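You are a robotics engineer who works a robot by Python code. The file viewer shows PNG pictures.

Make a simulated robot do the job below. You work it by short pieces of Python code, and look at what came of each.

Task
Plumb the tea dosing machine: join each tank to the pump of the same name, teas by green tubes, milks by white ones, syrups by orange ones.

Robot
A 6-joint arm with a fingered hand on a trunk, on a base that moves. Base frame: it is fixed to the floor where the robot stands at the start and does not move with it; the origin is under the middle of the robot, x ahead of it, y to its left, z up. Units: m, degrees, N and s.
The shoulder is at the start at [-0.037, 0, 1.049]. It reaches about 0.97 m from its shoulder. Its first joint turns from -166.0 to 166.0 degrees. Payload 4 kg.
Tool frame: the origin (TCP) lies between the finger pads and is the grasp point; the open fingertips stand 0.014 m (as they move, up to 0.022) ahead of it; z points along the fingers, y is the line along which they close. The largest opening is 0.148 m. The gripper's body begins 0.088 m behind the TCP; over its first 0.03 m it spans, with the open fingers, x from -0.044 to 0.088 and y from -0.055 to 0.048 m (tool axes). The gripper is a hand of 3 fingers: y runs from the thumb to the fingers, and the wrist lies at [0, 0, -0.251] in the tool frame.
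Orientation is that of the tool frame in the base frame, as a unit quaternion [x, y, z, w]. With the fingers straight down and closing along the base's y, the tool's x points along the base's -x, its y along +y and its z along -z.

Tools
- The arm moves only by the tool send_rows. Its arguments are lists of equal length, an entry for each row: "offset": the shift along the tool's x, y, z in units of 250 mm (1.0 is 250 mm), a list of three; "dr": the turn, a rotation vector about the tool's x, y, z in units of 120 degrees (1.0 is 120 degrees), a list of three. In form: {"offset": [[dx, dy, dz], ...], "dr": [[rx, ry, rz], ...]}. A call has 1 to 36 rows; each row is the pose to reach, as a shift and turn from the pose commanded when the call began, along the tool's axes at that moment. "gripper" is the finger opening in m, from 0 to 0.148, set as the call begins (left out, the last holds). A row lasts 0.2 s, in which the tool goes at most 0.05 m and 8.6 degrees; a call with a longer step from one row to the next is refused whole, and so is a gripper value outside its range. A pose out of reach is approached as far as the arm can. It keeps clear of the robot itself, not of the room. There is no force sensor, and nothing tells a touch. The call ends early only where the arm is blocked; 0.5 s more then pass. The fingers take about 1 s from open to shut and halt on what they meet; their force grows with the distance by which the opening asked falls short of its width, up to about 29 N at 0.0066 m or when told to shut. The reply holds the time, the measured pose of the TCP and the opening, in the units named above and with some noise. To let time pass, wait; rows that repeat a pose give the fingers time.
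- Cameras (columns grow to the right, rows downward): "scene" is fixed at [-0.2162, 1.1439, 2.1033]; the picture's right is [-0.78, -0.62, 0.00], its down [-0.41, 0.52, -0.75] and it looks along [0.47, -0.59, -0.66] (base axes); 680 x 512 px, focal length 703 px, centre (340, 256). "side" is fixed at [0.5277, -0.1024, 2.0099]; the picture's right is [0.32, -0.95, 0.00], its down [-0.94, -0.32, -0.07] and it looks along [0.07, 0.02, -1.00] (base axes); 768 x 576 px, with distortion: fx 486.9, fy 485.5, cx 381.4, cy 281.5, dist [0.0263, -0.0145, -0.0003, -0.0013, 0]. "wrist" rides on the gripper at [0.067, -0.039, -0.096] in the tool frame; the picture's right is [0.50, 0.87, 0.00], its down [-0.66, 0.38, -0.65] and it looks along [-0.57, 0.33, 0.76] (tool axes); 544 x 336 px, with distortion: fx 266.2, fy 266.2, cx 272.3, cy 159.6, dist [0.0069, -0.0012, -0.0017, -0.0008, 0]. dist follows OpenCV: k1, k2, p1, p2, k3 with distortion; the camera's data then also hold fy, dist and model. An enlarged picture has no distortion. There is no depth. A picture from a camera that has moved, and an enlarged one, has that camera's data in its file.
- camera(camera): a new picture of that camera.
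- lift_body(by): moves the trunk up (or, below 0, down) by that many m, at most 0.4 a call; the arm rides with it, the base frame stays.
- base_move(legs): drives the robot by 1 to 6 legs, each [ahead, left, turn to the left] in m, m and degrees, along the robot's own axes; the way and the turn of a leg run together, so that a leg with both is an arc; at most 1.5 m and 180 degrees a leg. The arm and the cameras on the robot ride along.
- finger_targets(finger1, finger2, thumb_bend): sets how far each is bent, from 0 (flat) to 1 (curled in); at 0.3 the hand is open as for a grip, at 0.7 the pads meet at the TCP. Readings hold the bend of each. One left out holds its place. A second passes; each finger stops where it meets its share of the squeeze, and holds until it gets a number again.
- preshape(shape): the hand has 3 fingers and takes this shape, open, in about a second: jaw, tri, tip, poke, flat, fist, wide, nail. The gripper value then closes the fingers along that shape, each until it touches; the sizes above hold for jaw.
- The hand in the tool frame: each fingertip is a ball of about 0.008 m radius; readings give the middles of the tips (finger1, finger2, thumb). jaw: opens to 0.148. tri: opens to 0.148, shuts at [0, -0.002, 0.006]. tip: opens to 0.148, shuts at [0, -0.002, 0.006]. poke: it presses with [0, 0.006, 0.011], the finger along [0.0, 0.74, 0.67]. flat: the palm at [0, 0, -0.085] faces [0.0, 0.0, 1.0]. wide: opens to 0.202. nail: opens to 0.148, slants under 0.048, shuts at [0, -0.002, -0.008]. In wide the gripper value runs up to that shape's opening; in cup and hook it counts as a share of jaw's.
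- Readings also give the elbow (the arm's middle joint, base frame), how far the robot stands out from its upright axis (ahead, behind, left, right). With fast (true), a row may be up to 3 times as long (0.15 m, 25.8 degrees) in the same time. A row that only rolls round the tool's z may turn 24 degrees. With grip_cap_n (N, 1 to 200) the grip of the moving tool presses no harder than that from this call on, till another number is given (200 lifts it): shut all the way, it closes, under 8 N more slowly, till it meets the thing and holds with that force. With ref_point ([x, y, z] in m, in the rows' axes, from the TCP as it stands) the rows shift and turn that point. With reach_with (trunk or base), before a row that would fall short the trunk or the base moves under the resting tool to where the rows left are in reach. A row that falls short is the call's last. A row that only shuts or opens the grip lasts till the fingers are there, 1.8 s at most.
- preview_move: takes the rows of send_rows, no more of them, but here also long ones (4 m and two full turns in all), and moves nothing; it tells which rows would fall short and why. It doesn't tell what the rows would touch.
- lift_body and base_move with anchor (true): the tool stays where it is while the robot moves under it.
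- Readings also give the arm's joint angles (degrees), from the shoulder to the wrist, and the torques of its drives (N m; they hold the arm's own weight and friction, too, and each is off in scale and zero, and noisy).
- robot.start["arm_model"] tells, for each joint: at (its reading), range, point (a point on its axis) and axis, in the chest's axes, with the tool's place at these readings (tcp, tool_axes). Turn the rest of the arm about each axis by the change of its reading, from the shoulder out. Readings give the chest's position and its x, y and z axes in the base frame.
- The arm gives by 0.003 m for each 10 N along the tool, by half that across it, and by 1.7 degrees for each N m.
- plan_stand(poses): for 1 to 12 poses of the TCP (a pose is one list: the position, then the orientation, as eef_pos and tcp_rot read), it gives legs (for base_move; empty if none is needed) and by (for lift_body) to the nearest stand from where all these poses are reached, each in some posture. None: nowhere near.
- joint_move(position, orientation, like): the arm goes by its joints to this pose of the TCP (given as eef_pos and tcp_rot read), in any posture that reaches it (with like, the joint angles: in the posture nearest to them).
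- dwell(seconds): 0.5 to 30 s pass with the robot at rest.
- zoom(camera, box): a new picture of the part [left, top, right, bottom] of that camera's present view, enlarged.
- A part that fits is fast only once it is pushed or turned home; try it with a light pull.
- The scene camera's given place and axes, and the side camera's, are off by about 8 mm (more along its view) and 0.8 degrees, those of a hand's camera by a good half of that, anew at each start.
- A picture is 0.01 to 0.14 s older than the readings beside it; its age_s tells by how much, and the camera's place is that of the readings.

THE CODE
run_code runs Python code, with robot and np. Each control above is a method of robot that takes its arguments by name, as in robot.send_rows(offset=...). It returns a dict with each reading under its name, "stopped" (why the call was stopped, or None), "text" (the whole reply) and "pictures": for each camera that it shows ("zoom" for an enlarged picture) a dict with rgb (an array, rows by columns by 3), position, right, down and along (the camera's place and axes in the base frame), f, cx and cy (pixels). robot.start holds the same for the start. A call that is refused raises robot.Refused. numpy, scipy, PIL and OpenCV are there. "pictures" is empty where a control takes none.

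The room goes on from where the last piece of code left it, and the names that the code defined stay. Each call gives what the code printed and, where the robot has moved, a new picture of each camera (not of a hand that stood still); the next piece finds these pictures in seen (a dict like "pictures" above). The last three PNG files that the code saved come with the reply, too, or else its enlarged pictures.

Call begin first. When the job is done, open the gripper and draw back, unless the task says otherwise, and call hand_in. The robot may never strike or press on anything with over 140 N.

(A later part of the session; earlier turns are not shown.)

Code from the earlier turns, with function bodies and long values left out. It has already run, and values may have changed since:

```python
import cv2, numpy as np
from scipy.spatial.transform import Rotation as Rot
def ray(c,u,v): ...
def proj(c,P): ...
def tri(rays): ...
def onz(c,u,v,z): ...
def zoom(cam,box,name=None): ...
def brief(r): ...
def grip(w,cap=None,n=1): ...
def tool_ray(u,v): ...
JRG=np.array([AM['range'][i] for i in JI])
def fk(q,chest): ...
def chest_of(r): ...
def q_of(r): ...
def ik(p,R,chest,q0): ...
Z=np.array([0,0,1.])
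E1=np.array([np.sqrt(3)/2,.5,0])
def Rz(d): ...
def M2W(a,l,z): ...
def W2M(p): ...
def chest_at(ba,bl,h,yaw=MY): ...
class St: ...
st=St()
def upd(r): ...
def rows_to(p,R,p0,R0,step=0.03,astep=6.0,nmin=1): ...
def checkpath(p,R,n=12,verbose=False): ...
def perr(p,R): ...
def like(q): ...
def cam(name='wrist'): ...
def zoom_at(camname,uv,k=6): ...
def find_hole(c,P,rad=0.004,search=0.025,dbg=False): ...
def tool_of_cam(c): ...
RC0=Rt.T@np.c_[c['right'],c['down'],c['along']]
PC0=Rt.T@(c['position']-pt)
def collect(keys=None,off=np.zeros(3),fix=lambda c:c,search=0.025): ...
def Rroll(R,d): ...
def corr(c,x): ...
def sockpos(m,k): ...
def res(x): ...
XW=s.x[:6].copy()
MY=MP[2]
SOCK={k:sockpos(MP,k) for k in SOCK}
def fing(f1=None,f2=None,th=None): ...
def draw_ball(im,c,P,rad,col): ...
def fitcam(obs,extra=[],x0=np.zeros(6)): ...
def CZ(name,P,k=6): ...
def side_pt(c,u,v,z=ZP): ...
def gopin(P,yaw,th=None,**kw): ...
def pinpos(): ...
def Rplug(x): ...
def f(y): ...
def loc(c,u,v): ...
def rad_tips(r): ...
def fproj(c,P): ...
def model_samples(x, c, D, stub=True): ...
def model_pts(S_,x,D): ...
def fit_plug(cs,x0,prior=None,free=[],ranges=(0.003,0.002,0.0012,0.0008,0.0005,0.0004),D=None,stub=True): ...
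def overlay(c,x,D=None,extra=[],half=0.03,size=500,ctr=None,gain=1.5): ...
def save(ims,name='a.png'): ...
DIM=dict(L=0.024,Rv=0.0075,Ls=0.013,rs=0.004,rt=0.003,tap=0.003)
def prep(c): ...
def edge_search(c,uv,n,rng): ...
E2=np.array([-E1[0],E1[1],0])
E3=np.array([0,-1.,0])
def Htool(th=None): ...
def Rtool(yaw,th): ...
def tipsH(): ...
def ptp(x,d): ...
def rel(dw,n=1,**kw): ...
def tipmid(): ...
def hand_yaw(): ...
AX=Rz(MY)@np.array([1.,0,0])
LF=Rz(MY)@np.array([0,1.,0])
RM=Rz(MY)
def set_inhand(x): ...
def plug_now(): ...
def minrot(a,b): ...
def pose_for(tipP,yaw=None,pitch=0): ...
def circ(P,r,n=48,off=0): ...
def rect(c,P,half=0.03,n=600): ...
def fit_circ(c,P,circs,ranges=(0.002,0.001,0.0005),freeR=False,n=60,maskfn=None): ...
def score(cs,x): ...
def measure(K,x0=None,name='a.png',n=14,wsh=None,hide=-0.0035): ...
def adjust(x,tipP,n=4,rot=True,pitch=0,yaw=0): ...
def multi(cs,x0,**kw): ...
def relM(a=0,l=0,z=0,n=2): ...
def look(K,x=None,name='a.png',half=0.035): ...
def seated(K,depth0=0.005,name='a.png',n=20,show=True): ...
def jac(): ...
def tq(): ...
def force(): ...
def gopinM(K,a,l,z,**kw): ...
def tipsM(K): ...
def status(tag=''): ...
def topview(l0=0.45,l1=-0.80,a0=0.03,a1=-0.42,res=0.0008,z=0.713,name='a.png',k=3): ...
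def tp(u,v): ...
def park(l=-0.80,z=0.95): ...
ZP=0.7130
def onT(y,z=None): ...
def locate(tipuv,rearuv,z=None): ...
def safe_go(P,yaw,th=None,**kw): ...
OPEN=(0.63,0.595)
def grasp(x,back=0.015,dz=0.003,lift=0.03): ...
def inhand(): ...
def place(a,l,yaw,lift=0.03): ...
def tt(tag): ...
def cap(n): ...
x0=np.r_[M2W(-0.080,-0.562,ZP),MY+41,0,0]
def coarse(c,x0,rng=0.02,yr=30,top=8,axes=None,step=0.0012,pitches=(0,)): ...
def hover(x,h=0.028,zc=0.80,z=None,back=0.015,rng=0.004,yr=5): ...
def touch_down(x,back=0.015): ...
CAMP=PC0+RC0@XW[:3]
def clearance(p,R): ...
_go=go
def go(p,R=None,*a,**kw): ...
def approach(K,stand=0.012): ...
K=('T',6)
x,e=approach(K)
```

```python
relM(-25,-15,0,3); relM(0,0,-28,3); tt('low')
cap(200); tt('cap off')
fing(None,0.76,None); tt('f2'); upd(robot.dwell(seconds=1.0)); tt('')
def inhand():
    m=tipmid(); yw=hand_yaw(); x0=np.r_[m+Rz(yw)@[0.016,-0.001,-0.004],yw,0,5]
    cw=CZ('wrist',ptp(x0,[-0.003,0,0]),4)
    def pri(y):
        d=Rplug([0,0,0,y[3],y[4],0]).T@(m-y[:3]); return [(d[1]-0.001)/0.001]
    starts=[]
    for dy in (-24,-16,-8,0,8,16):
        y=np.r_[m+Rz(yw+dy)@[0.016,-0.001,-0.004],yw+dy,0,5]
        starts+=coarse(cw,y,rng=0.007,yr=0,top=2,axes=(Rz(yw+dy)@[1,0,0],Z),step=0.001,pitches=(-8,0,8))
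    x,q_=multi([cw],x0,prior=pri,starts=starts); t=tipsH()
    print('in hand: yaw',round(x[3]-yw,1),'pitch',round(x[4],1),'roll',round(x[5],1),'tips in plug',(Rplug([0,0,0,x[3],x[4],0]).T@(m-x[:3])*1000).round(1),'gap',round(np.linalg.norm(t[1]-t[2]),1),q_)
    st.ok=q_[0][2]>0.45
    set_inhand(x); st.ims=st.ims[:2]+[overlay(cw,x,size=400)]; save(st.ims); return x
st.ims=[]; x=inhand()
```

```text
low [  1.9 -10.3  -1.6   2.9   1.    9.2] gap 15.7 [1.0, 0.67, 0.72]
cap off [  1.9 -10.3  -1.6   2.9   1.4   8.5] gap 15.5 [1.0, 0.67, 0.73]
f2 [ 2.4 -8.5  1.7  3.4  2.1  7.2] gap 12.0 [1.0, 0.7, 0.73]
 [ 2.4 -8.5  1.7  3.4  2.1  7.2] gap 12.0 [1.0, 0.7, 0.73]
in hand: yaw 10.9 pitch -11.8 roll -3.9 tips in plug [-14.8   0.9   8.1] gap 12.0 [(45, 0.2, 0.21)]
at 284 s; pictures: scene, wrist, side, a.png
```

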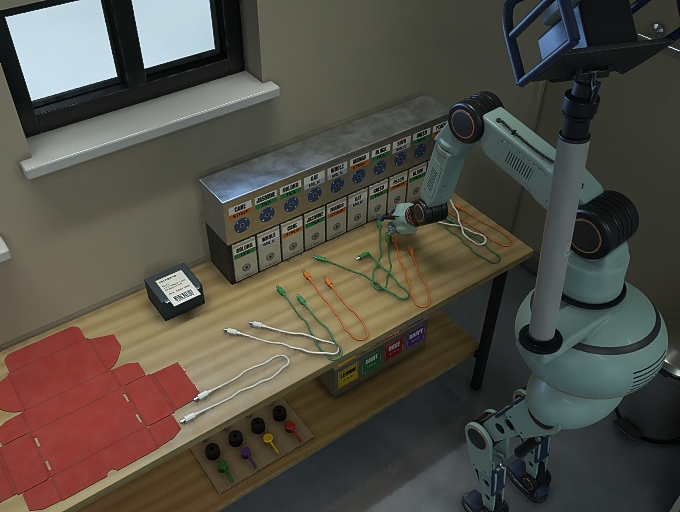

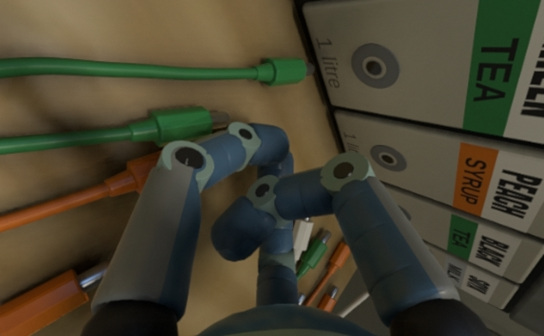

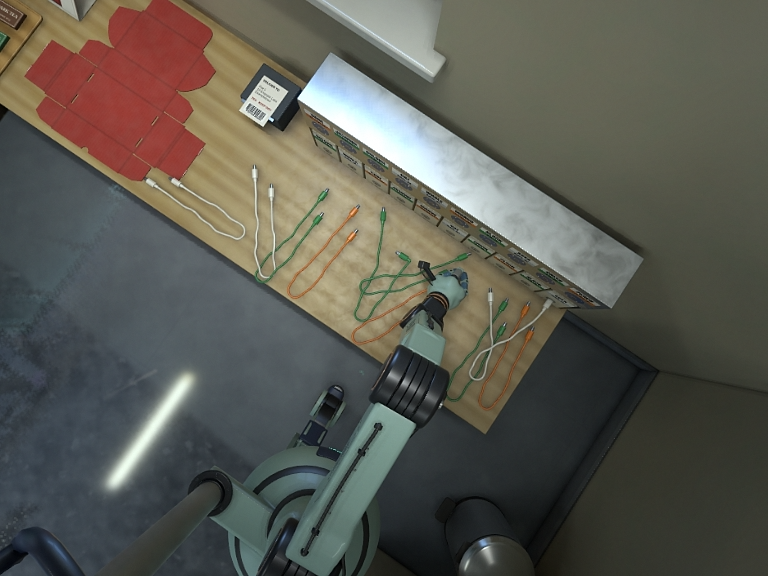

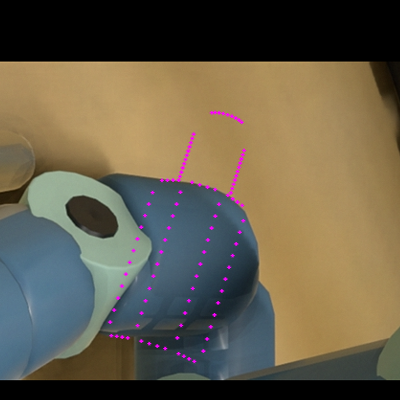

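```python
fing(None,*OPEN); relM(-30,0,60,4)
def HA(t=25,roll=9):
    # columns: plug forward, left, up in tool axes (tool x points back, y left, z down)
    R=Rot.from_euler('x',roll,degrees=True).as_matrix()@Rot.from_euler('y',-t,degrees=True).as_matrix()@np.diag([-1.,1,-1])
    return R.T
H=HA(); print(H)
for nm,p in [('F1',0.010*E1),('F2',0.010*E2),('th',0.021*E3)]: print(nm,((p+0.006*Z-np.array([0,-0.008,0.006]))@H*1000).round(1))
for ba,h in [(-0.69,1.153),(-0.69,1.0),(-0.69,0.9),(-0.76,1.0),(-0.76,0.92)]:
    ch=chest_at(ba,-0.49,h); print('--',ba,h)
    for nm,P,yw in [('T6',(-.035,-.468,.754),0),('T9',(-.035,-.70,.754),0),('P6',(-.035,-.468,.905),0),('P9',(-.035,-.70,.905),0),('pick',(-.08,-.5,.715),0),('pick2',(-.16,-.5,.715),0),('pick-',(-.13,-.44,.715),-35),('pick+',(-.1,-.57,.715),35)]:
        R=Rz(MY+yw)@H.T; p=M2W(*P)
        q,e=ik(p,R,ch,np.array([0,40,80,0,20,-90.])); print(nm,q.round(0),round(e,4))
```

```text
[[-0.9063  0.0661 -0.4174]
 [ 0.      0.9877  0.1564]
 [ 0.4226  0.1418 -0.8951]]
F1 [-7.8 13.4 -1.6]
F2 [ 7.8 12.3  5.6]
th [  0.  -12.8  -2. ]
-- -0.69 1.153
T6 [   1.   62.   82.   61.   10. -148.] 0.0
T9 [  23.   68.   68.   48.   26. -151.] 0.0
P6 [   1.   44.   89.   29.   18. -115.] 0.0
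P9 [  23.   51.   75.   37.   34. -139.] 0.0
pick [  5.  63.  90. -72. -11. -19.] 0.0
pick2 [  5.  59. 107. -35. -19. -57.] 0.0
pick- [-10.  60. 100.  50. -16. -95.] 0.0
pick+ [  17.   67.   79.   57.   32. -190.] 0.0
-- -0.69 1.0
T6 [   1.   40.   81.   23.   23. -109.] 0.0
T9 [  22.   48.   66.   36.   39. -135.] 0.0
P6 [  1.  28.  76.  14.  39. -99.] 0.0
P9 [  24.   37.   61.   28.   53. -124.] 0.0
pick [   4.   39.   92.   43.   16. -132.] 0.0
pick2 [   5.   32.  110.   83.   12. -174.] 0.0
pick- [-10.  35. 102. -66.  14.  18.] 0.0
pick+ [  16.   45.   80.   45.   42. -173.] 0.0
-- -0.69 0.9
T6 [   1.   30.   73.   15.   36. -100.] 0.0
T9 [  23.   40.   56.   31.   51. -125.] 0.0
P6 [  1.  23.  60.  11.  55. -94.] 0.0
P9 [  25.   37.   37.   26.   71. -115.] 0.0
pick [   5.   27.   86.   25.   27. -113.] 0.0
pick2 [   5.   17.  105.   38.   20. -127.] 0.0
pick- [-10.  21.  98. -36.  24. -14.] 0.0
pick+ [  17.   33.   75.   39.   52. -162.] 0.0
-- -0.76 1.0
T6 [   1.   51.   58.   16.   35. -100.] 0.0
T9 [  20.   63.   33.   26.   53. -120.] 0.0
P6 [  1.  41.  52.  12.  50. -95.] 0.0
P9 [  21.   61.   12.   22.   74. -110.] 0.0001
pick [   4.   48.   72.   26.   25. -114.] 0.0
pick2 [   5.   38.   94.   47.   15. -136.] 0.0
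pick- [ -8.  42.  86. -40.  20. -10.] 0.0
pick+ [  15.   54.   58.   37.   51. -160.] 0.0
-- -0.76 0.92
T6 [  1.  45.  49.  12.  46. -96.] 0.0
T9 [  21.   64.   12.   23.   68. -112.] 0.0038
P6 [  1.  43.  27.  10.  69. -91.] 0.0
P9 [  22.   52.   12.   23.   75. -108.] 0.0218
pick [   4.   39.   67.   20.   34. -106.] 0.0
pick2 [   5.   28.   90.   29.   24. -117.] 0.0
pick- [ -9.  32.  82. -28.  28. -23.] 0.0
pick+ [  15.   47.   52.   34.   59. -153.] 0.0
at 287 s; pictures: scene, wrist, side
```

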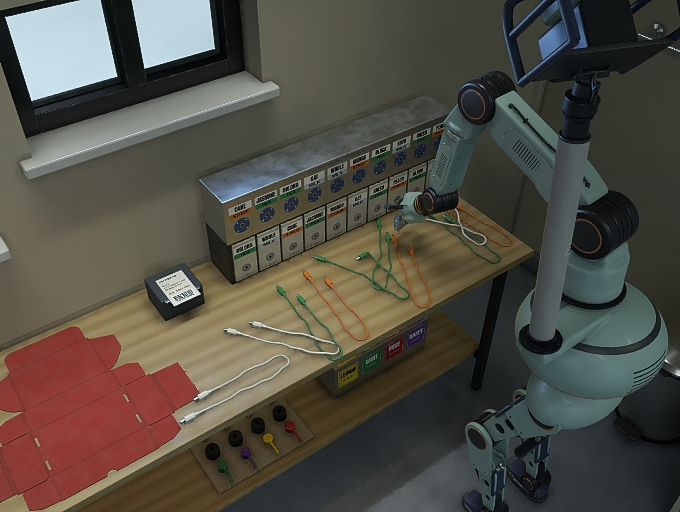

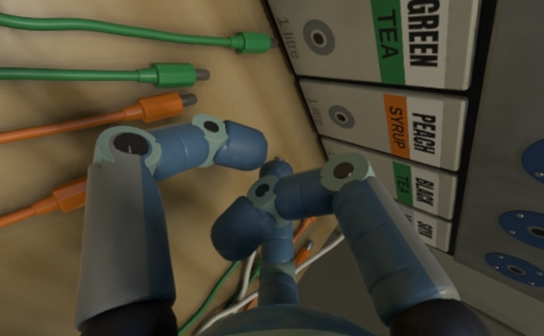

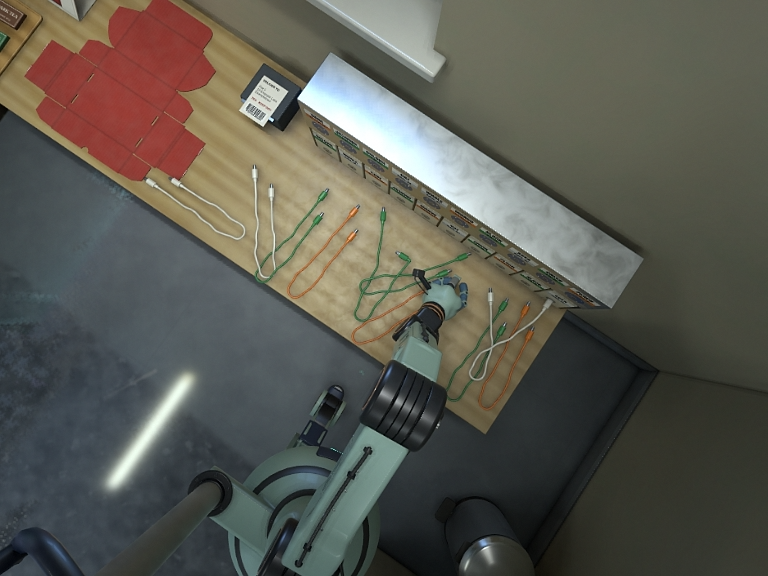

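```python
_go(M2W(-0.15,-0.5,1.0),st.R)
TT=25; RL=9; H=HA(TT,RL)
R=Rz(MY)@H.T; p=M2W(-0.17,-0.5,1.2)
q,e=ik(p,R,st.ch,np.array([0,10,100,10,40,-95.])); print(q,e)
for s in np.linspace(0,1,7): print(W2M(fk(st.q+s*(q-st.q),st.ch)[0]))
r=upd(robot.joint_move(position=p.tolist(),orientation=Rot.from_matrix(R).as_quat().tolist(),like=like(q))); print(st.q,perr(p,R))
r=upd(robot.lift_body(by=-0.25)); print(r['text'],W2M(st.p))
upd(robot.preshape(shape='jaw'))
```

```text
[   6.1299    3.5787  101.6523   15.9671   45.6797 -102.9912] 4.478544946346389e-09
[-0.1492 -0.5017  0.9997]
[-0.1393 -0.5001  1.0233]
[-0.1341 -0.4989  1.0516]
[-0.1342 -0.4983  1.0842]
[-0.14   -0.4983  1.1203]
[-0.1518 -0.4989  1.1591]
[-0.17 -0.5   1.2 ]
[   6.3    3.7  101.5   16.    45.9 -103.4] (array([-0.0011, -0.0007, -0.0006]), array([-0.17,  0.03,  0.27]))
time_s: 295.8
eef_pos: [0.5922, -0.2679, 0.9501]
tcp_rot: [0.147, 0.962, 0.047, 0.224]
width: 0.0241
shape: fingers
bend: [1.0, 0.63, 0.58]
fingertips: [[-0.0181, -0.0102, -0.0459], [-0.0184, 0.0098, 0.0062], [0.0004, -0.0154, -0.0113]]
joint angles: [7.0, -3.4, 0.0, 99.6, 17.2, 47.3, -103.9]
joint torques: [0.14, -12.65, -0.11, -7.64, 0.25, -0.36, 0.06]
elbow: [0.1693, -0.1398, 1.2563]
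trunk travel left (down, up): [-0.048, 0.269]
robot x, y, heading: [0.092, -0.1191, -16.0]
stands out: [0.563, 0.314, 0.355, 0.26]
chest position: [0.0434, -0.1058, 0.9012]
chest axes: [[0.9359, -0.2615, -0.2361], [0.2691, 0.9631, 0.0], [0.2274, -0.0635, 0.9717]] [-0.1707 -0.5011  0.9501]
at 297 s; pictures: scene, wrist, side
```

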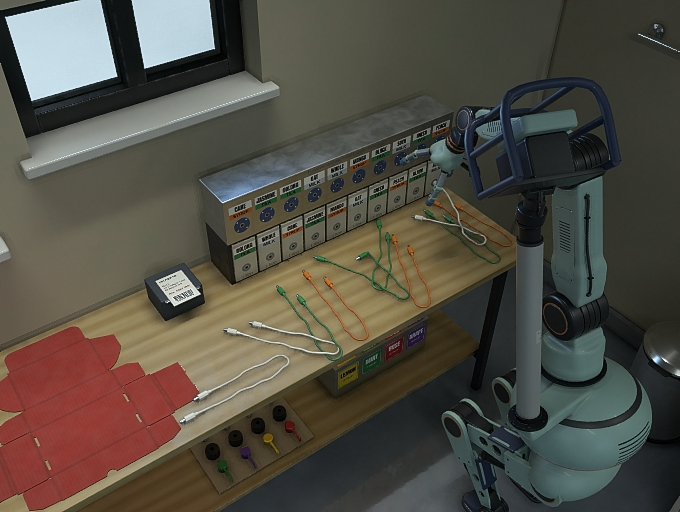

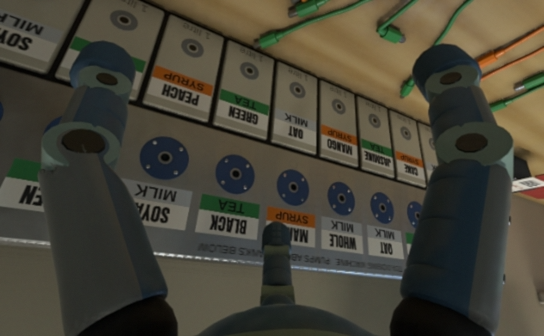

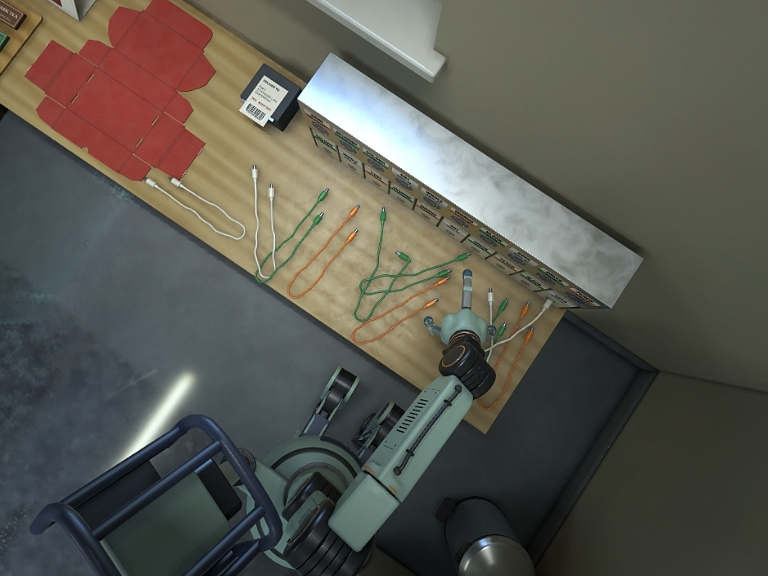

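```python
PIN=np.array([0,-0.008,0.006])
def Htool(th=None): return H
def Rtool(yaw,th=None): return Rz(yaw)@H.T
def tt(tag): print(tag,tipsH().ravel(),st.r['bend'],st.r['width'])
for a in [(0.66,0.66,0.56),(0.67,0.67,0.58),(0.70,0.70,0.58),(0.70,0.70,0.64),(0.67,0.67,0.58)]:
    fing(*a); tt(a); upd(robot.dwell(seconds=0.5)); tt('   ')
def clearance(p,R):
    t=np.array(st.r['fingertips']); pts=[(CAMP,0.022),(np.array([0,0,-0.105]),0.05)]
    for e,tp_ in zip((E1,E2,E3),t):
        r=tp_@e; pts+=[(tp_,0.009),((r+0.016)*e-0.009*Z,0.010),((0.036+0.45*r)*e-0.037*Z,0.012)]
    return min(-W2M(p+R@q)[0]-r for q,r in pts)
def park(l=-0.84,z=0.90):
    P=W2M(pinpos()); gopin(M2W(min(P[0],-0.10),P[1],max(P[2],0.84)),hand_yaw()); gopin(M2W(-0.17,l,z),MY)
park(); print(st.q)
topview();
```

```text
(0.66, 0.66, 0.56) [-12.5  18.3  -4.5  14.2  16.6   8.1   0.2 -27.3  -5.3] [0.65, 0.64, 0.56] 0.0325
    [-12.2  16.6  -3.4  12.9  15.    7.7  -0.2 -25.1  -4. ] [0.66, 0.66, 0.56] 0.0285
(0.67, 0.67, 0.58) [-10.9  15.6  -3.3  11.7  14.7   7.1  -0.  -23.6  -3.9] [0.67, 0.67, 0.57] 0.0253
    [-10.9  15.6  -3.3  11.7  14.7   7.1  -0.  -23.6  -3.9] [0.67, 0.67, 0.57] 0.0253
(0.7, 0.7, 0.58) [ -7.9  11.9  -0.9   6.   12.    4.9  -0.  -23.6  -3.9] [0.7, 0.7, 0.57] 0.0216
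    [ -7.9  11.9  -0.9   6.   12.    4.9  -0.  -23.6  -3.9] [0.7, 0.7, 0.57] 0.0216
(0.7, 0.7, 0.64) [ -7.9  11.9  -0.9   6.   12.    4.9   0.2 -10.6  -1.2] [0.7, 0.7, 0.64] 0.0088
    [ -7.9  11.9  -0.9   6.   12.    4.9   0.2 -10.6  -1.2] [0.7, 0.7, 0.64] 0.0088
(0.67, 0.67, 0.58) [ -9.5  15.4  -2.3   9.8  14.    6.1   0.3 -23.4  -3.3] [0.67, 0.67, 0.57] 0.0255
    [ -9.5  15.4  -2.3   9.8  14.    6.1   0.3 -23.4  -3.3] [0.67, 0.67, 0.57] 0.0255
[  45.6   22.8   73.1   36.6   65.9 -144.5]
at 307 s; pictures: scene, wrist, side, a.png
```

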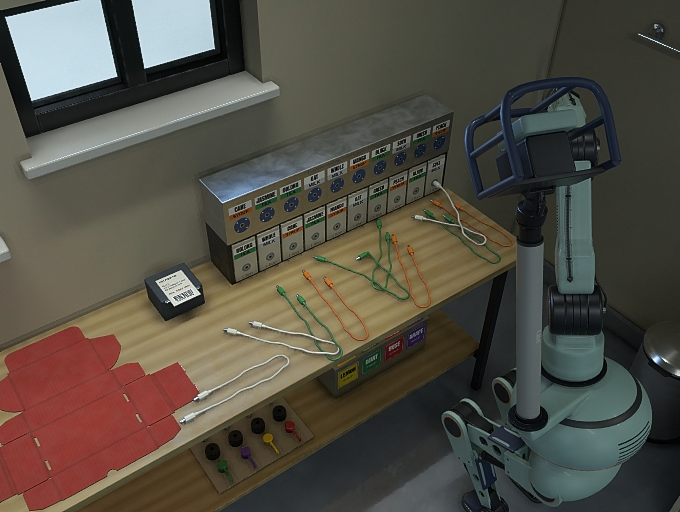

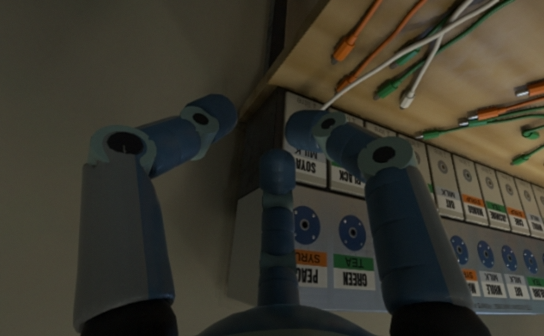

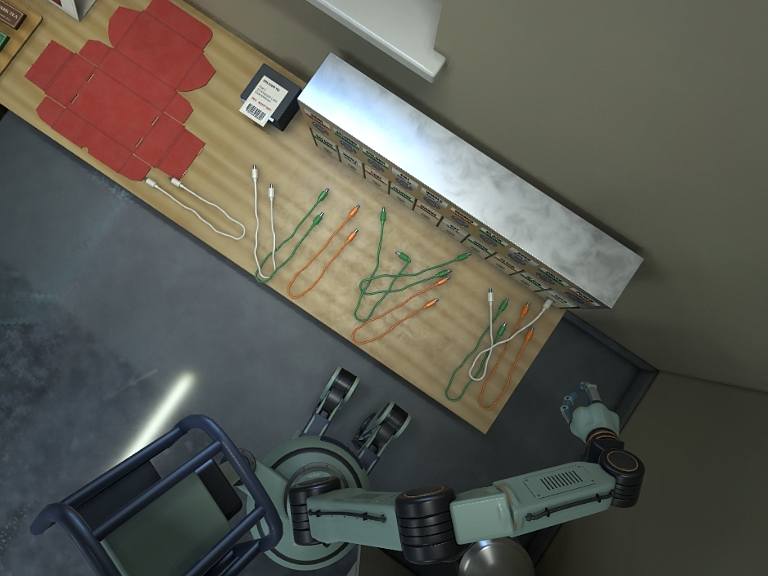

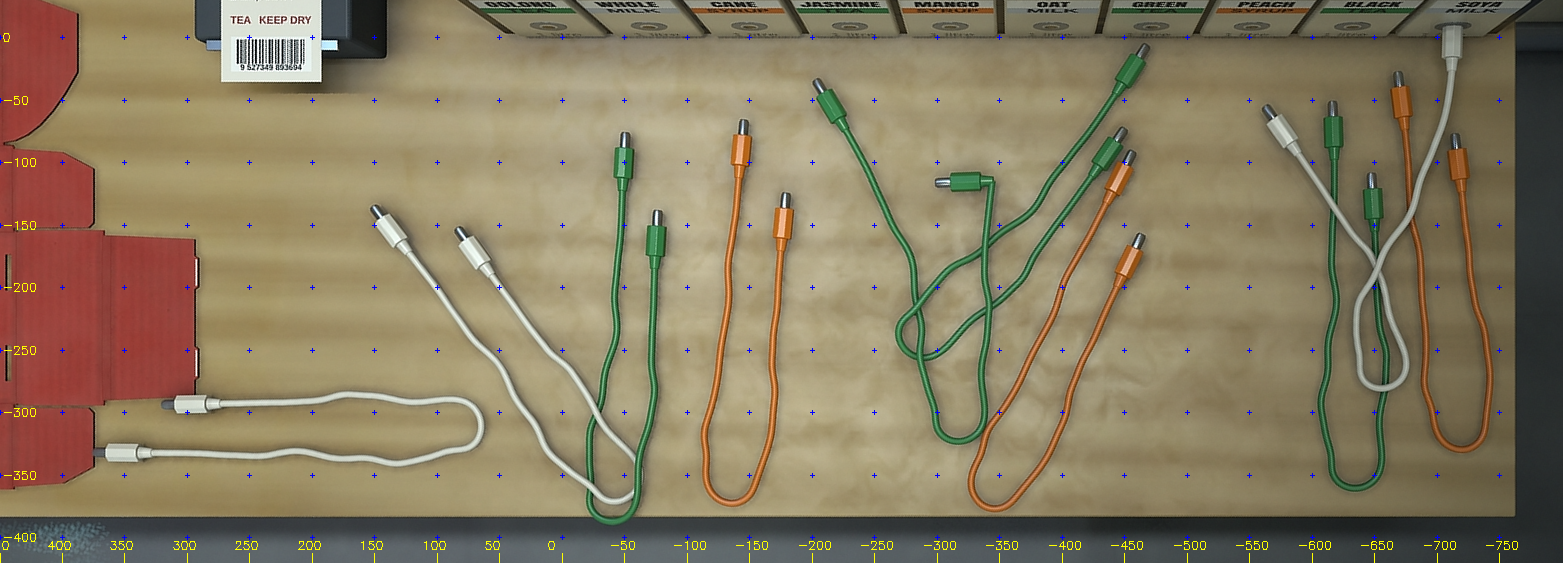

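```python
OPEN=(0.67,0.67,0.58); BACK=0.021
def hover(x,h=0.028,zc=0.80,z=None,rng=0.004,yr=5,off=(-0.015,0.003)):
    G=ptp(x,[-BACK,0,0])+Rz(x[3])@[off[0],off[1],0]
    if np.linalg.norm((pinpos()-G)[:2])>0.04:
        if pinpos()[2]<zc-0.005: go(st.p+[0,0,zc-pinpos()[2]])
        gopin([G[0],G[1],max(zc,min(pinpos()[2],0.86))],x[3])
    fing(*OPEN)
    gopin(G+[0,0,h],x[3],step=0.015); upd(robot.dwell(seconds=0.5))
    cw=CZ('wrist',ptp(x,[-0.005,0,0]),4 if rng<0.01 else 3)
    x1,q_=multi([cw],x,prior=lambda y:onT(y,z),starts=coarse(cw,x,rng,yr)+[x]); print('wrist',W2M(x1[:3]),(x1[3:]-[MY,0,0]).round(1),q_,'d',(Rplug(x).T@(x1[:3]-x[:3])*1000).round(1),'q',st.q)
    st.ims=st.ims[:1]+[overlay(cw,x1,size=400)]; st.ok=q_[0][2]>0.5
    return x1
def touch_down(x,left=0.003,yaw=None,back=None):
    yaw=x[3] if yaw is None else yaw
    G=ptp(x,[-(BACK if back is None else back),0,0])+Rz(yaw)@[0,left,0]; G[2]=ZP if abs(G[2]-ZP)<0.0015 else G[2]
    gopin(G+[0,0,0.024],yaw,step=0.01)
    gopin(G+[0,0,0.014],yaw,step=0.006); upd(robot.dwell(seconds=0.5)); e=pinpos()-G; st.t0=tq(); t0=tipsH()
    rel([-e[0]*.7,-e[1]*.7,0.007-0.014-0.7*(e[2]-0.014)],3)
    for i in range(8):
        rel([0,0,-0.001],1); t=tipsH(); F=force(); d=(Rz(yaw).T@(pinpos()-G)*1000).round(1)
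        print('  down',d,t[:,2],F)
        if ((t-t0)[:,2].max()>1.0 and i>=1) or F[2]<-2.5: break
    st.ok=d[2]<6.5
    return G
x0=locate((744,121),(740,166)); x=hover(x0)
if st.ok: G=touch_down(x)
cw=CZ('wrist',ptp(x,[-0.005,0,0]),3); st.ims.append(overlay(cw,x,size=400)); cc=CZ('scene',x[:3]); st.ims.append(overlay(cc,x,size=400,half=0.05))
save(st.ims)
```

```text
side [-0.0784 -0.1437  0.713 ] [-6.4 -1.1  4.1] [(71, 0.93, 0.75)]
wrist [-0.0792 -0.143   0.7131] [-5.1 -0.4  5.7] [(36, 0.61, 0.47)] d [-0.9  0.6  0. ] q [-36.6  32.9  80.5 -32.4  34.3 -24.1]
at 316 s; pictures: scene, wrist, side, a.png
```

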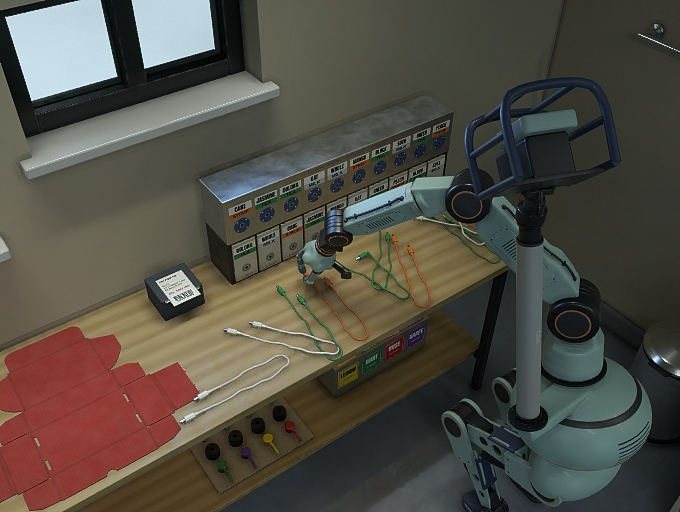

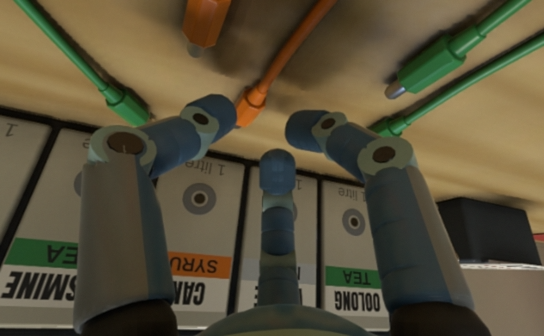

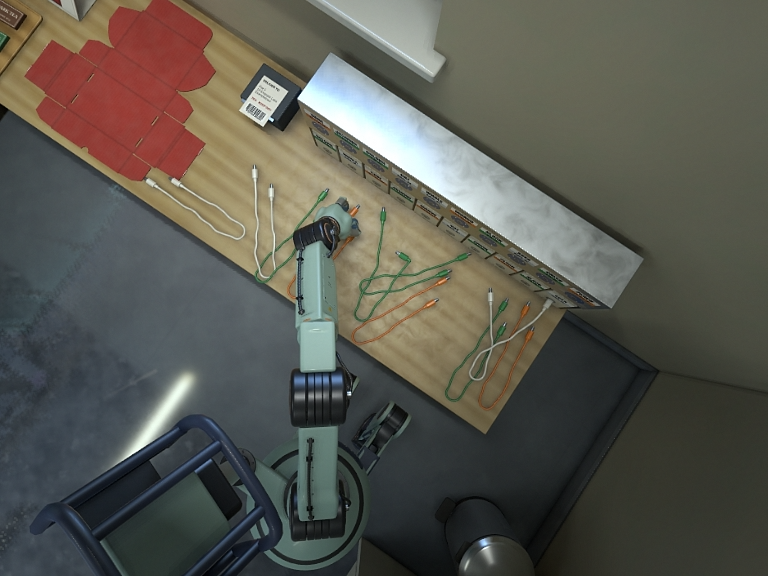

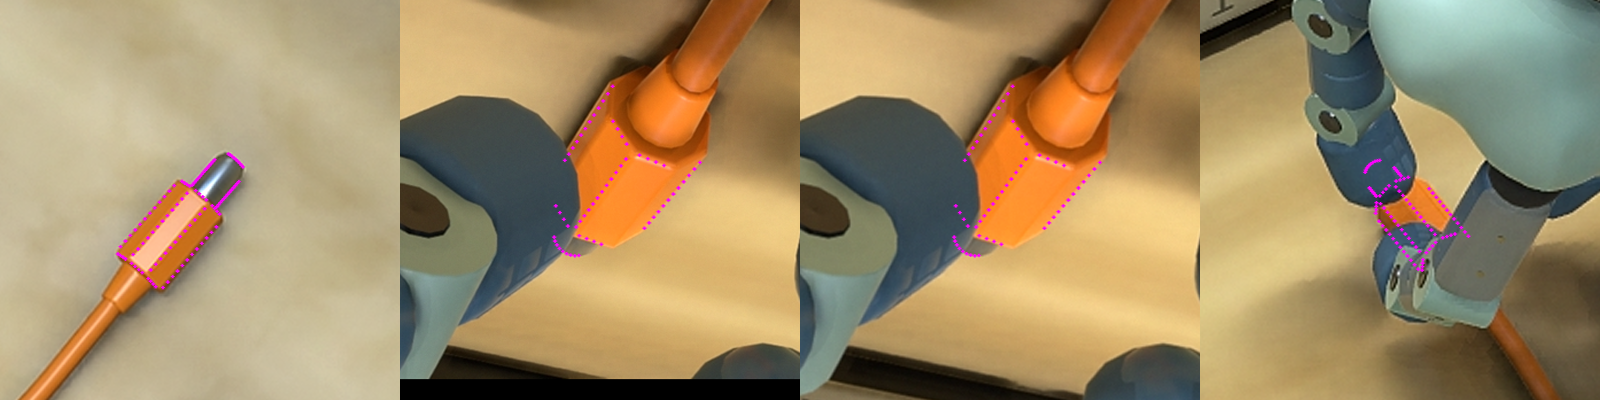

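```python
G=touch_down(x)
im1=overlay(CZ('wrist',ptp(x,[-0.008,0,0]),3),x,size=400)
if st.ok:
    fing(0.73,0.73,0.70); tt('shut'); print(force())
    for i in range(2): upd(robot.dwell(seconds=0.7)); tt('   ')
    rel([0,0,0.015],4); upd(robot.dwell(seconds=0.5)); tt('lifted')
x1=x.copy(); x1[2]+=0.015
save([im1,overlay(CZ('wrist',ptp(x1,[-0.008,0,0]),3),x1,size=400),overlay(CZ('side',x1[:3]),x1,size=400,half=0.04,gain=1.1),overlay(CZ('scene',x1[:3]),x1,size=400,half=0.04)])
```

```text
down [-0.7  0.5  6.1] [-2.3  6.1 -3.3] [ 0.1 -0.4 -1.1]
  down [ 0.3 -0.1  5.9] [-2.3  6.1 -3.3] [ 0.1  0.4 -1.8]
  down [ 0.3 -0.2  5.7] [-2.3  6.1 -3. ] [ 0.3  1.3 -4.9]
shut [ -5.9  10.8   1.1   5.3   9.4   5.9   1.3 -14.9  -5.2] [0.71, 0.71, 0.65] 0.0118
[ 0.9  2.9 -7.5]
    [ -5.9  10.8   1.1   5.3   9.4   5.9   1.3 -14.9  -5.2] [0.71, 0.71, 0.65] 0.0118
    [ -5.9  10.8   1.1   5.3   9.4   5.9   1.3 -14.9  -5.2] [0.71, 0.71, 0.65] 0.0118
lifted [-6.3  9.2  0.6  5.3  9.4  5.9  2.  -9.2 -5. ] [0.71, 0.71, 0.69] 0.0073
at 324 s; pictures: scene, wrist, side, a.png
```

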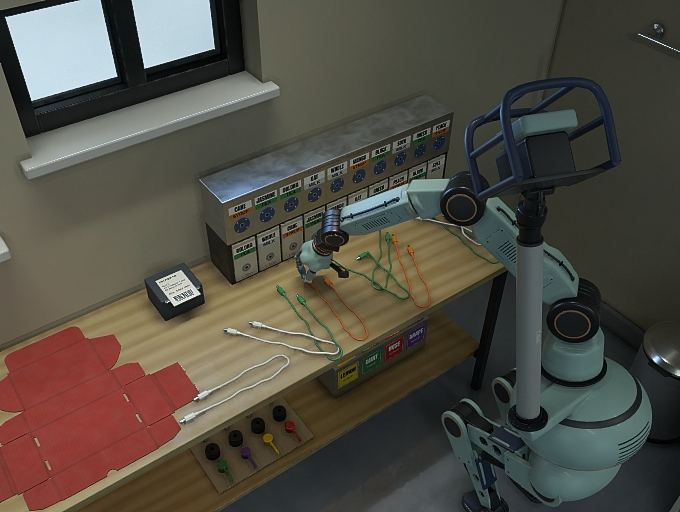

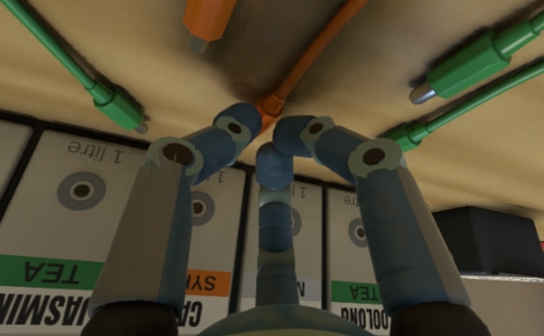

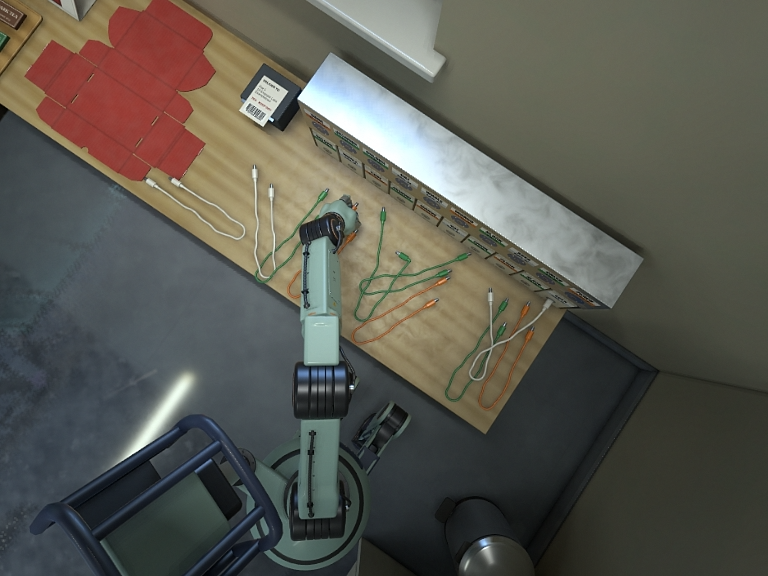

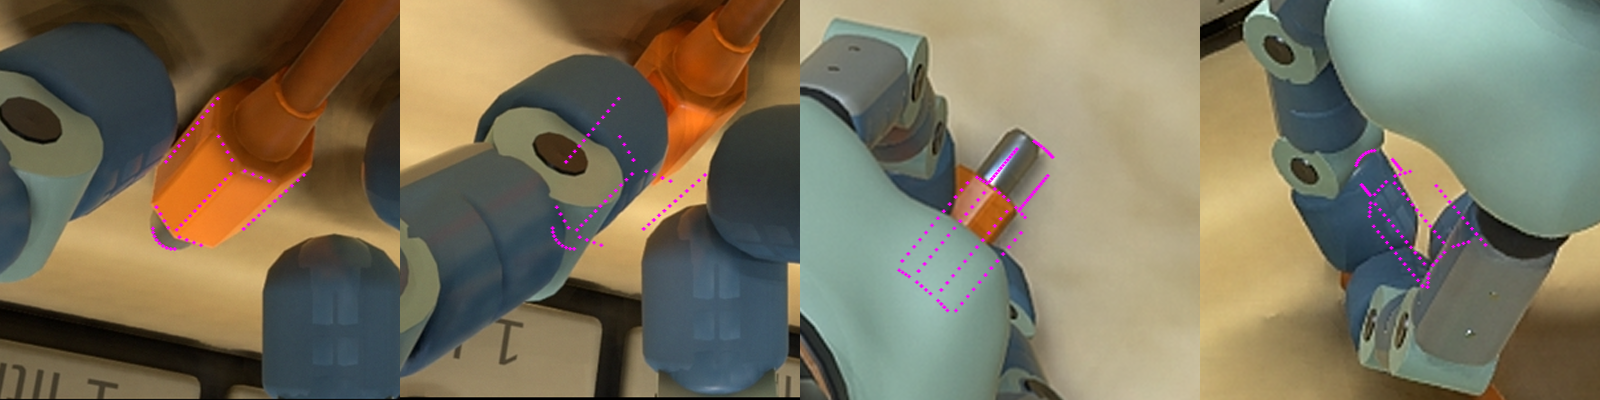

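```python
fing(*OPEN); gopin(M2W(-0.16,-0.16,0.86),MY)
def H1(th):
    t=np.radians(th); return np.c_[np.cos(t)*Z+np.sin(t)*E3,[-1,0,0],-np.sin(t)*Z+np.cos(t)*E3]
Hn=H1(45); PINn=np.array([0,0.0085,0.006])
def best_ik(P,yw,ch,fam=(90,90)):
    R=Rz(MY+yw)@Hn.T; p=M2W(*P)-R@PINn; out=[]
    for j6 in (40,-40):
        q,e=ik(p,R,ch,np.array([0,30,80,fam[0],j6,fam[1]])); 
        if e<1e-3 and (q>JRG[:,0]+3).all() and (q<JRG[:,1]-3).all(): out.append(q.round(0))
    return out
cp_,cR_=st.ch
for bl in (-0.493,-0.30):
    ch=(cp_+LF*(bl+0.493),cR_); print('-- base l',bl)
    for nm,P,yw in [('T2',(-.03,-.156,.754),0),('T4',(-.03,-.312,.754),0),('T6',(-.03,-.468,.754),0),('T7',(-.03,-.546,.754),0),('T9',(-.03,-.70,.754),0),('P6',(-.03,-.468,.905),0),('P9',(-.03,-.70,.905),0),('O1',(-.09,-.144,.715),-6),('O3',(-.056,-.67,.715),-7),('G3',(-.03,-.45,.715),-35),('W3',(-.08,-.575,.715),35)]:
        print(nm,best_ik(P,yw,ch))
```

```text
-- base l -0.493
T2 [array([-35.,  37.,  77., 111., -31.,  86.]), array([-35.,  37.,  77., 111., -31.,  86.])]
T4 [array([-20.,  27.,  95.,  93., -17.,  98.]), array([-20.,  27.,  95.,  93., -17.,  98.])]
T6 [array([ -3.,  22., 102.,  35.,  -4., 147.])]
T7 [array([  6.,  23., 102., 117.,   6.,  59.]), array([  6.,  23., 102., 117.,   6.,  59.])]
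T9 [array([23., 28., 93., 83., 20., 85.]), array([23., 28., 93., 83., 20., 85.])]
P6 []
P9 [array([ 25.,  17.,  84.,  46.,  30., 125.]), array([ 25.,  17.,  84.,  46.,  30., 125.])]
O1 [array([-40.,  38.,  86.,  99., -38., 107.]), array([-40.,  38.,  86.,  99., -38., 107.])]
O3 [array([ 19.,  27., 103., 125.,  13.,  49.]), array([ 19.,  27., 103., 125.,  13.,  49.])]
G3 [array([-15.,  32.,  91., 102., -37., 112.]), array([-15.,  32.,  91., 102., -37., 112.])]
W3 [array([21., 29., 99., 81., 41., 59.]), array([21., 29., 99., 81., 41., 59.])]
-- base l -0.3
T2 [array([-16.,  25.,  98.,  87., -14., 101.]), array([-16.,  25.,  98.,  87., -14., 101.])]
T4 [array([  2.,  22., 102., 156.,   4.,  23.])]
T6 [array([19., 26., 96., 88., 17., 82.]), array([19., 26., 96., 88., 17., 82.])]
T7 [array([27., 31., 89., 78., 24., 88.]), array([27., 31., 89., 78., 24., 88.])]
T9 [array([ 40.,  44.,  64.,  62.,  38., 100.]), array([ 40.,  44.,  64.,  62.,  38., 100.])]
P6 [array([ 21.,  15.,  88.,  42.,  27., 130.]), array([ 21.,  15.,  88.,  42.,  27., 130.])]
P9 [array([ 42.,  37.,  53.,  48.,  51., 120.]), array([ 42.,  37.,  53.,  48.,  51., 120.])]
O1 [array([-22.,  25., 109.,  69., -24., 129.]), array([-22.,  25., 109.,  69., -24., 129.])]
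O3 [array([37., 40., 81., 79., 27., 86.]), array([37., 40., 81., 79., 27., 86.])]
G3 [array([  6.,  30.,  95.,  91., -19., 111.]), array([  6.,  30.,  95.,  91., -19., 111.])]
W3 [array([38., 43., 74., 66., 58., 67.]), array([38., 43., 74., 66., 58., 67.])]
at 327 s; pictures: scene, wrist, side
```

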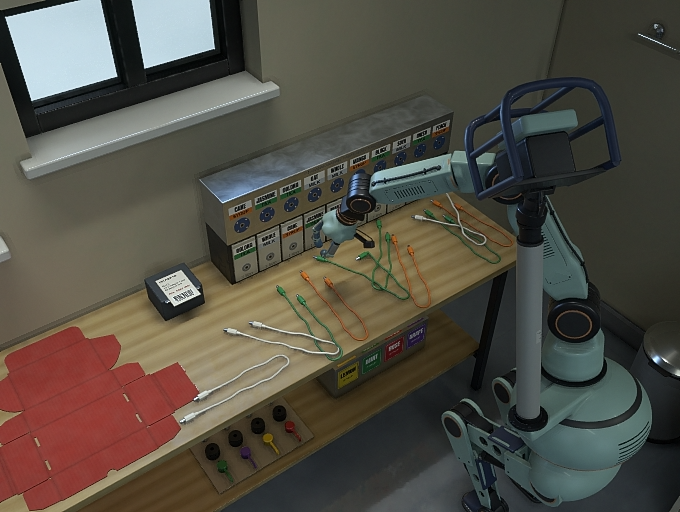

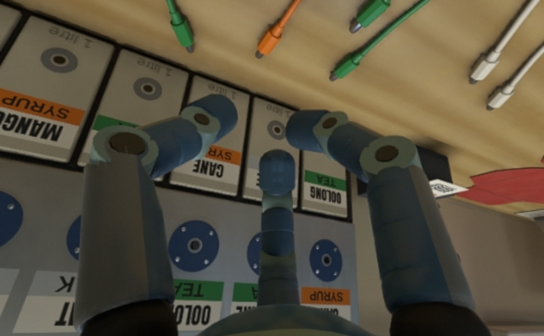

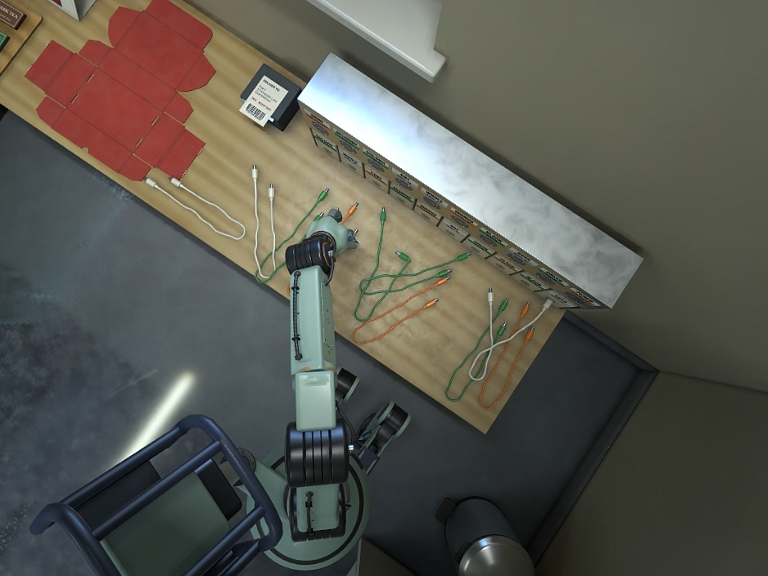

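```python
gopin(M2W(-0.20,-0.16,0.95),MY)
H=Hn; PIN=PINn
def clearance(p,R):
    pts=[(CAMP,0.021),(np.array([0,0,-0.105]),0.052),(0.019*E3-0.04*Z,0.013),(0.036*E3-0.085*Z,0.014),(0.048*E1-0.039*Z,0.012),(0.048*E2-0.039*Z,0.012)]
    return min(-W2M(p+R@q)[0]-r for q,r in pts)
def jmove(P,yaw=None,R=None,p=None,dry=False,q0=None):
    if R is None: R=Rtool(yaw); p=np.array(P)-R@PIN
    sols=[]
    for j6 in (40,-40):
        q,e=ik(p,R,st.ch,np.array([st.q[0],30,80,90,j6,90]) if q0 is None else q0)
        if e<1e-3 and (q>JRG[:,0]+3).all() and (q<JRG[:,1]-3).all(): sols.append(q)
    if not sols: raise RuntimeError('no posture')
    q=min(sols,key=lambda q:np.abs(q-st.q).sum()); path=[fk(st.q+s*(q-st.q),st.ch) for s in np.linspace(0,1,11)]
    cl=min(clearance(*f) for f in path); zs=min((f[0]+f[1]@PIN)[2] for f in path)
    print('jmove',q.round(0),'clear',round(cl,3),'zmin',round(zs,3))
    if cl<0.015 or zs<0.745: raise RuntimeError('unsafe joint path')
    if dry: return
    return upd(robot.joint_move(position=p.tolist(),orientation=Rot.from_matrix(R).as_quat().tolist(),like=like(q)))
jmove(M2W(-0.20,-0.16,0.95),MY); print(st.q)
fing(0.4,0.4,0.4); fing(None,None,1.0); fing(None,None,1.0)
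for b in (0.6,0.63,0.65,0.67,0.69,0.63): fing(b,b); tt(b)
```

```text
jmove [-51.   7.  98. 119. -49.  82.] clear 0.143 zmin 0.95
[-50.6   7.   97.8 118.8 -48.6  82.1]
0.6 [ -4.2 -23.5  -4.4  -3.8  22.8  -3.3 -46.9   0.3  19.4] [0.6, 0.6, 1.0] 0.0388
0.63 [ -2.3 -17.8  -2.   -1.   17.7  -1.3 -44.7   0.2  17.3] [0.63, 0.63, 1.0] 0.0356
0.65 [ -0.6 -14.5  -0.4  -0.7  14.9   0.  -45.8   0.   16.4] [0.65, 0.65, 1.0] 0.0353
0.67 [  1.4 -11.8   1.4   1.3  12.1   1.1 -46.7   0.   18. ] [0.67, 0.67, 1.0] 0.0358
0.69 [  1.6  -8.6   2.6   1.8   9.1   2.8 -46.6   0.5  17.9] [0.69, 0.69, 1.0] 0.0368
0.63 [ -1.4 -18.1  -0.8  -1.   18.   -1.1 -45.7  -0.4  18. ] [0.63, 0.63, 1.0] 0.0363
at 342 s; pictures: scene, wrist, side
```

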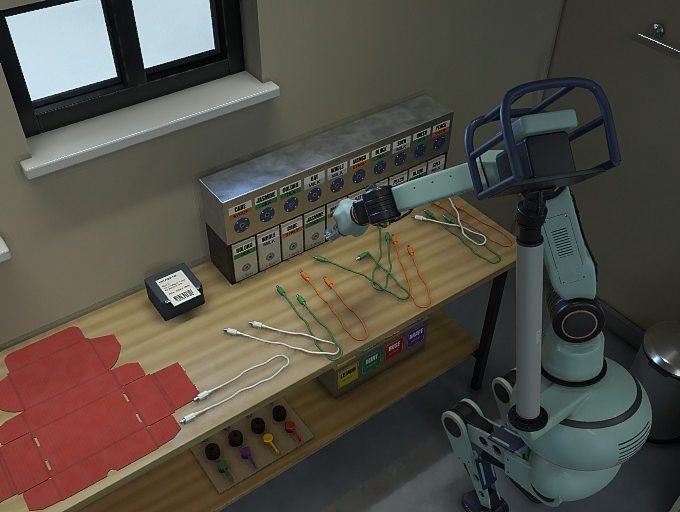

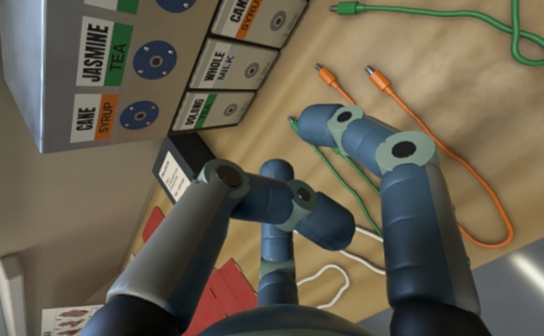

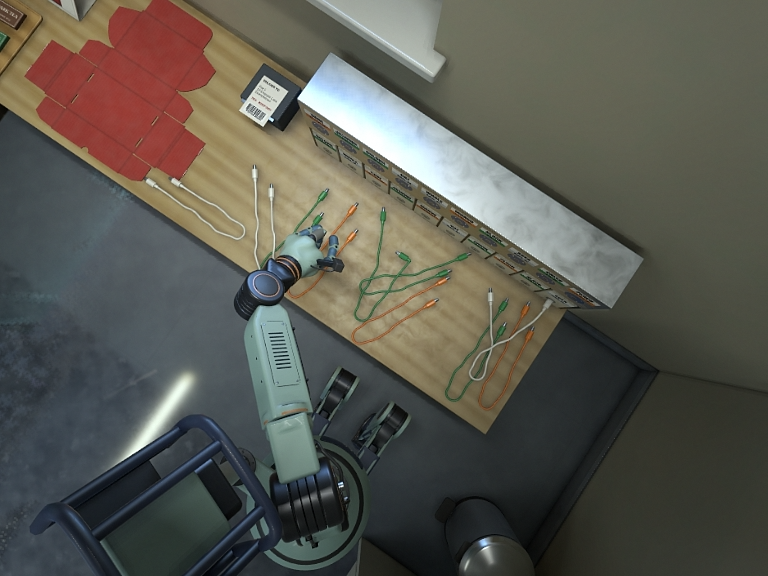

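```python
OPEN=(0.63,0.63,1.0); WIDE=(0.59,0.59,1.0); BACK=0.015
def tipmid():
    t=np.array(st.r['fingertips']); return st.p+st.R@((t[0]+t[1])/2)
def gap_(): t=tipsH(); return round(float(np.linalg.norm(t[0]-t[1])),1)
def tt(tag): print(tag,tipsH()[:2].ravel(),'gap',gap_(),st.r['bend'])
def tipsM(K): 
    t=st.p+np.array(st.r['fingertips'])@st.R.T+st.wsh-SOCK[K]; return (t[:2]@RM*1000).round(1).ravel()
def touch_down(x,left=0.0,yaw=None,back=None,h0=0.024,quiet=False):
    yaw=x[3] if yaw is None else yaw
    G=ptp(x,[-(BACK if back is None else back),0,0])+Rz(yaw)@[0,left,0]; G[2]=ZP if abs(G[2]-ZP)<0.0015 else G[2]
    gopin(G+[0,0,h0],yaw,step=0.01)
    gopin(G+[0,0,0.013],yaw,step=0.006); upd(robot.dwell(seconds=0.5)); e=pinpos()-G; st.t0=tq(); t0=tipsH()[:2]
    rel([-e[0]*.7,-e[1]*.7,0.005-0.013-0.7*(e[2]-0.013)],3)
    for i in range(8):
        rel([0,0,-0.001],1); t=tipsH()[:2]; F=force(); d=(Rz(yaw).T@(pinpos()-G)*1000).round(1)
        if not quiet: print('  down',d,t.ravel(),F)
        if ((t-t0)[:,2].max()>1.2 and i>=1) or F[2]<-2.5: break
    if quiet: print('  down',i,d,t.ravel(),F)
    st.ok=d[2]<4.6
    return G
def inhand():
    m=tipmid(); yw=hand_yaw(); x0=np.r_[m+Rz(yw)@[0.016,0,-0.004],yw,0,0]
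    cw=CZ('wrist',ptp(x0,[-0.003,0,0]),4)
    def pri(y):
        d=Rplug([0,0,0,y[3],y[4],0]).T@(m-y[:3]); return [(d[1]-0.0)/0.001]
    starts=[]
    for dy in (-16,-8,0,8,16):
        y=np.r_[m+Rz(yw+dy)@[0.016,0,-0.004],yw+dy,0,0]
        starts+=coarse(cw,y,rng=0.007,yr=0,top=2,axes=(Rz(yw+dy)@[1,0,0],Z),step=0.001,pitches=(-8,0,8))
    x,q_=multi([cw],x0,prior=pri,starts=starts)
    print('in hand: yaw',round(x[3]-yw,1),'pitch',round(x[4],1),'roll',round(x[5],1),'tips in plug',(Rplug([0,0,0,x[3],x[4],0]).T@(m-x[:3])*1000).round(1),'gap',gap_(),q_)
    st.ok=q_[0][2]>0.45 and gap_()>19
    set_inhand(x); st.ims=st.ims[:2]+[overlay(cw,x,size=400)]; save(st.ims); return x
x0=np.r_[M2W(-0.077,-0.140,ZP),MY-4,0,0]
x=hover(x0,rng=0.012,yr=15,off=(-0.022,0))
if st.ok: G=touch_down(x)
if st.ok:
    for b in (0.665,0.68,0.695):
        fing(b,b); tt(b)
    upd(robot.dwell(seconds=1)); tt('')
    rel([0,0,0.012],4); upd(robot.dwell(seconds=0.5)); tt('lifted')
    x=inhand()
save(st.ims)
```

```text
wrist [-0.0773 -0.1371  0.7132] [-3.  -1.5  0.3] [(58, 0.84, 0.72)] d [-0.5  2.8  0.2] q [-42.2  33.3  90.5  98.8 -38.  107.5]
  down [0.1 1.1 4.1] [ -1.4 -18.1  -0.8  -1.   18.   -1.1] [-0.3 -0.1  0.3]
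  down [-0.2  2.2  4.6] [ -1.4 -18.1  -0.8  -1.   18.   -1.1] [ 0.4 -0.1 -0.1]
  down [-0.2  2.2  4.6] [ -1.4 -18.1  -0.8  -1.   18.   -1.1] [-0.1 -0.1  0.2]
  down [-0.2  1.5  1.8] [ -1.4 -18.1  -0.8  -1.   18.   -1.1] [ 0.9  0.1 -1.1]
  down [-0.3  1.5  1.3] [ -1.4 -18.1  -0.8  -2.   17.8  -0.8] [-0.4 -0.  -1.7]
  down [0.4 0.9 2.8] [ -1.5 -18.1  -1.3  -1.6  18.8  -0.4] [ 2.2 -0.3 -6.9]
0.665 [  3.9 -14.    1.1   2.3  13.3   1.1] gap 27.3 [0.66, 0.66, 1.0]
0.68 [  1.1 -13.3   0.5   1.1  11.1   0.8] gap 24.4 [0.66, 0.68, 1.0]
0.695 [  2.3 -14.2   0.7   3.7  13.    0.1] gap 27.2 [0.66, 0.66, 1.0]
 [ 0.7 -8.8  0.3  8.5 15.7  3.1] gap 25.9 [0.68, 0.66, 1.0]
lifted [  0.4 -10.4  -0.6   8.7  14.3   4.7] gap 26.6 [0.67, 0.66, 1.0]
in hand: yaw -17.0 pitch -8.1 roll 2.9 tips in plug [-14.8   0.    2.4] gap 26.6 [(55, 0.65, 0.46)]
at 359 s; pictures: scene, wrist, side, a.png
```

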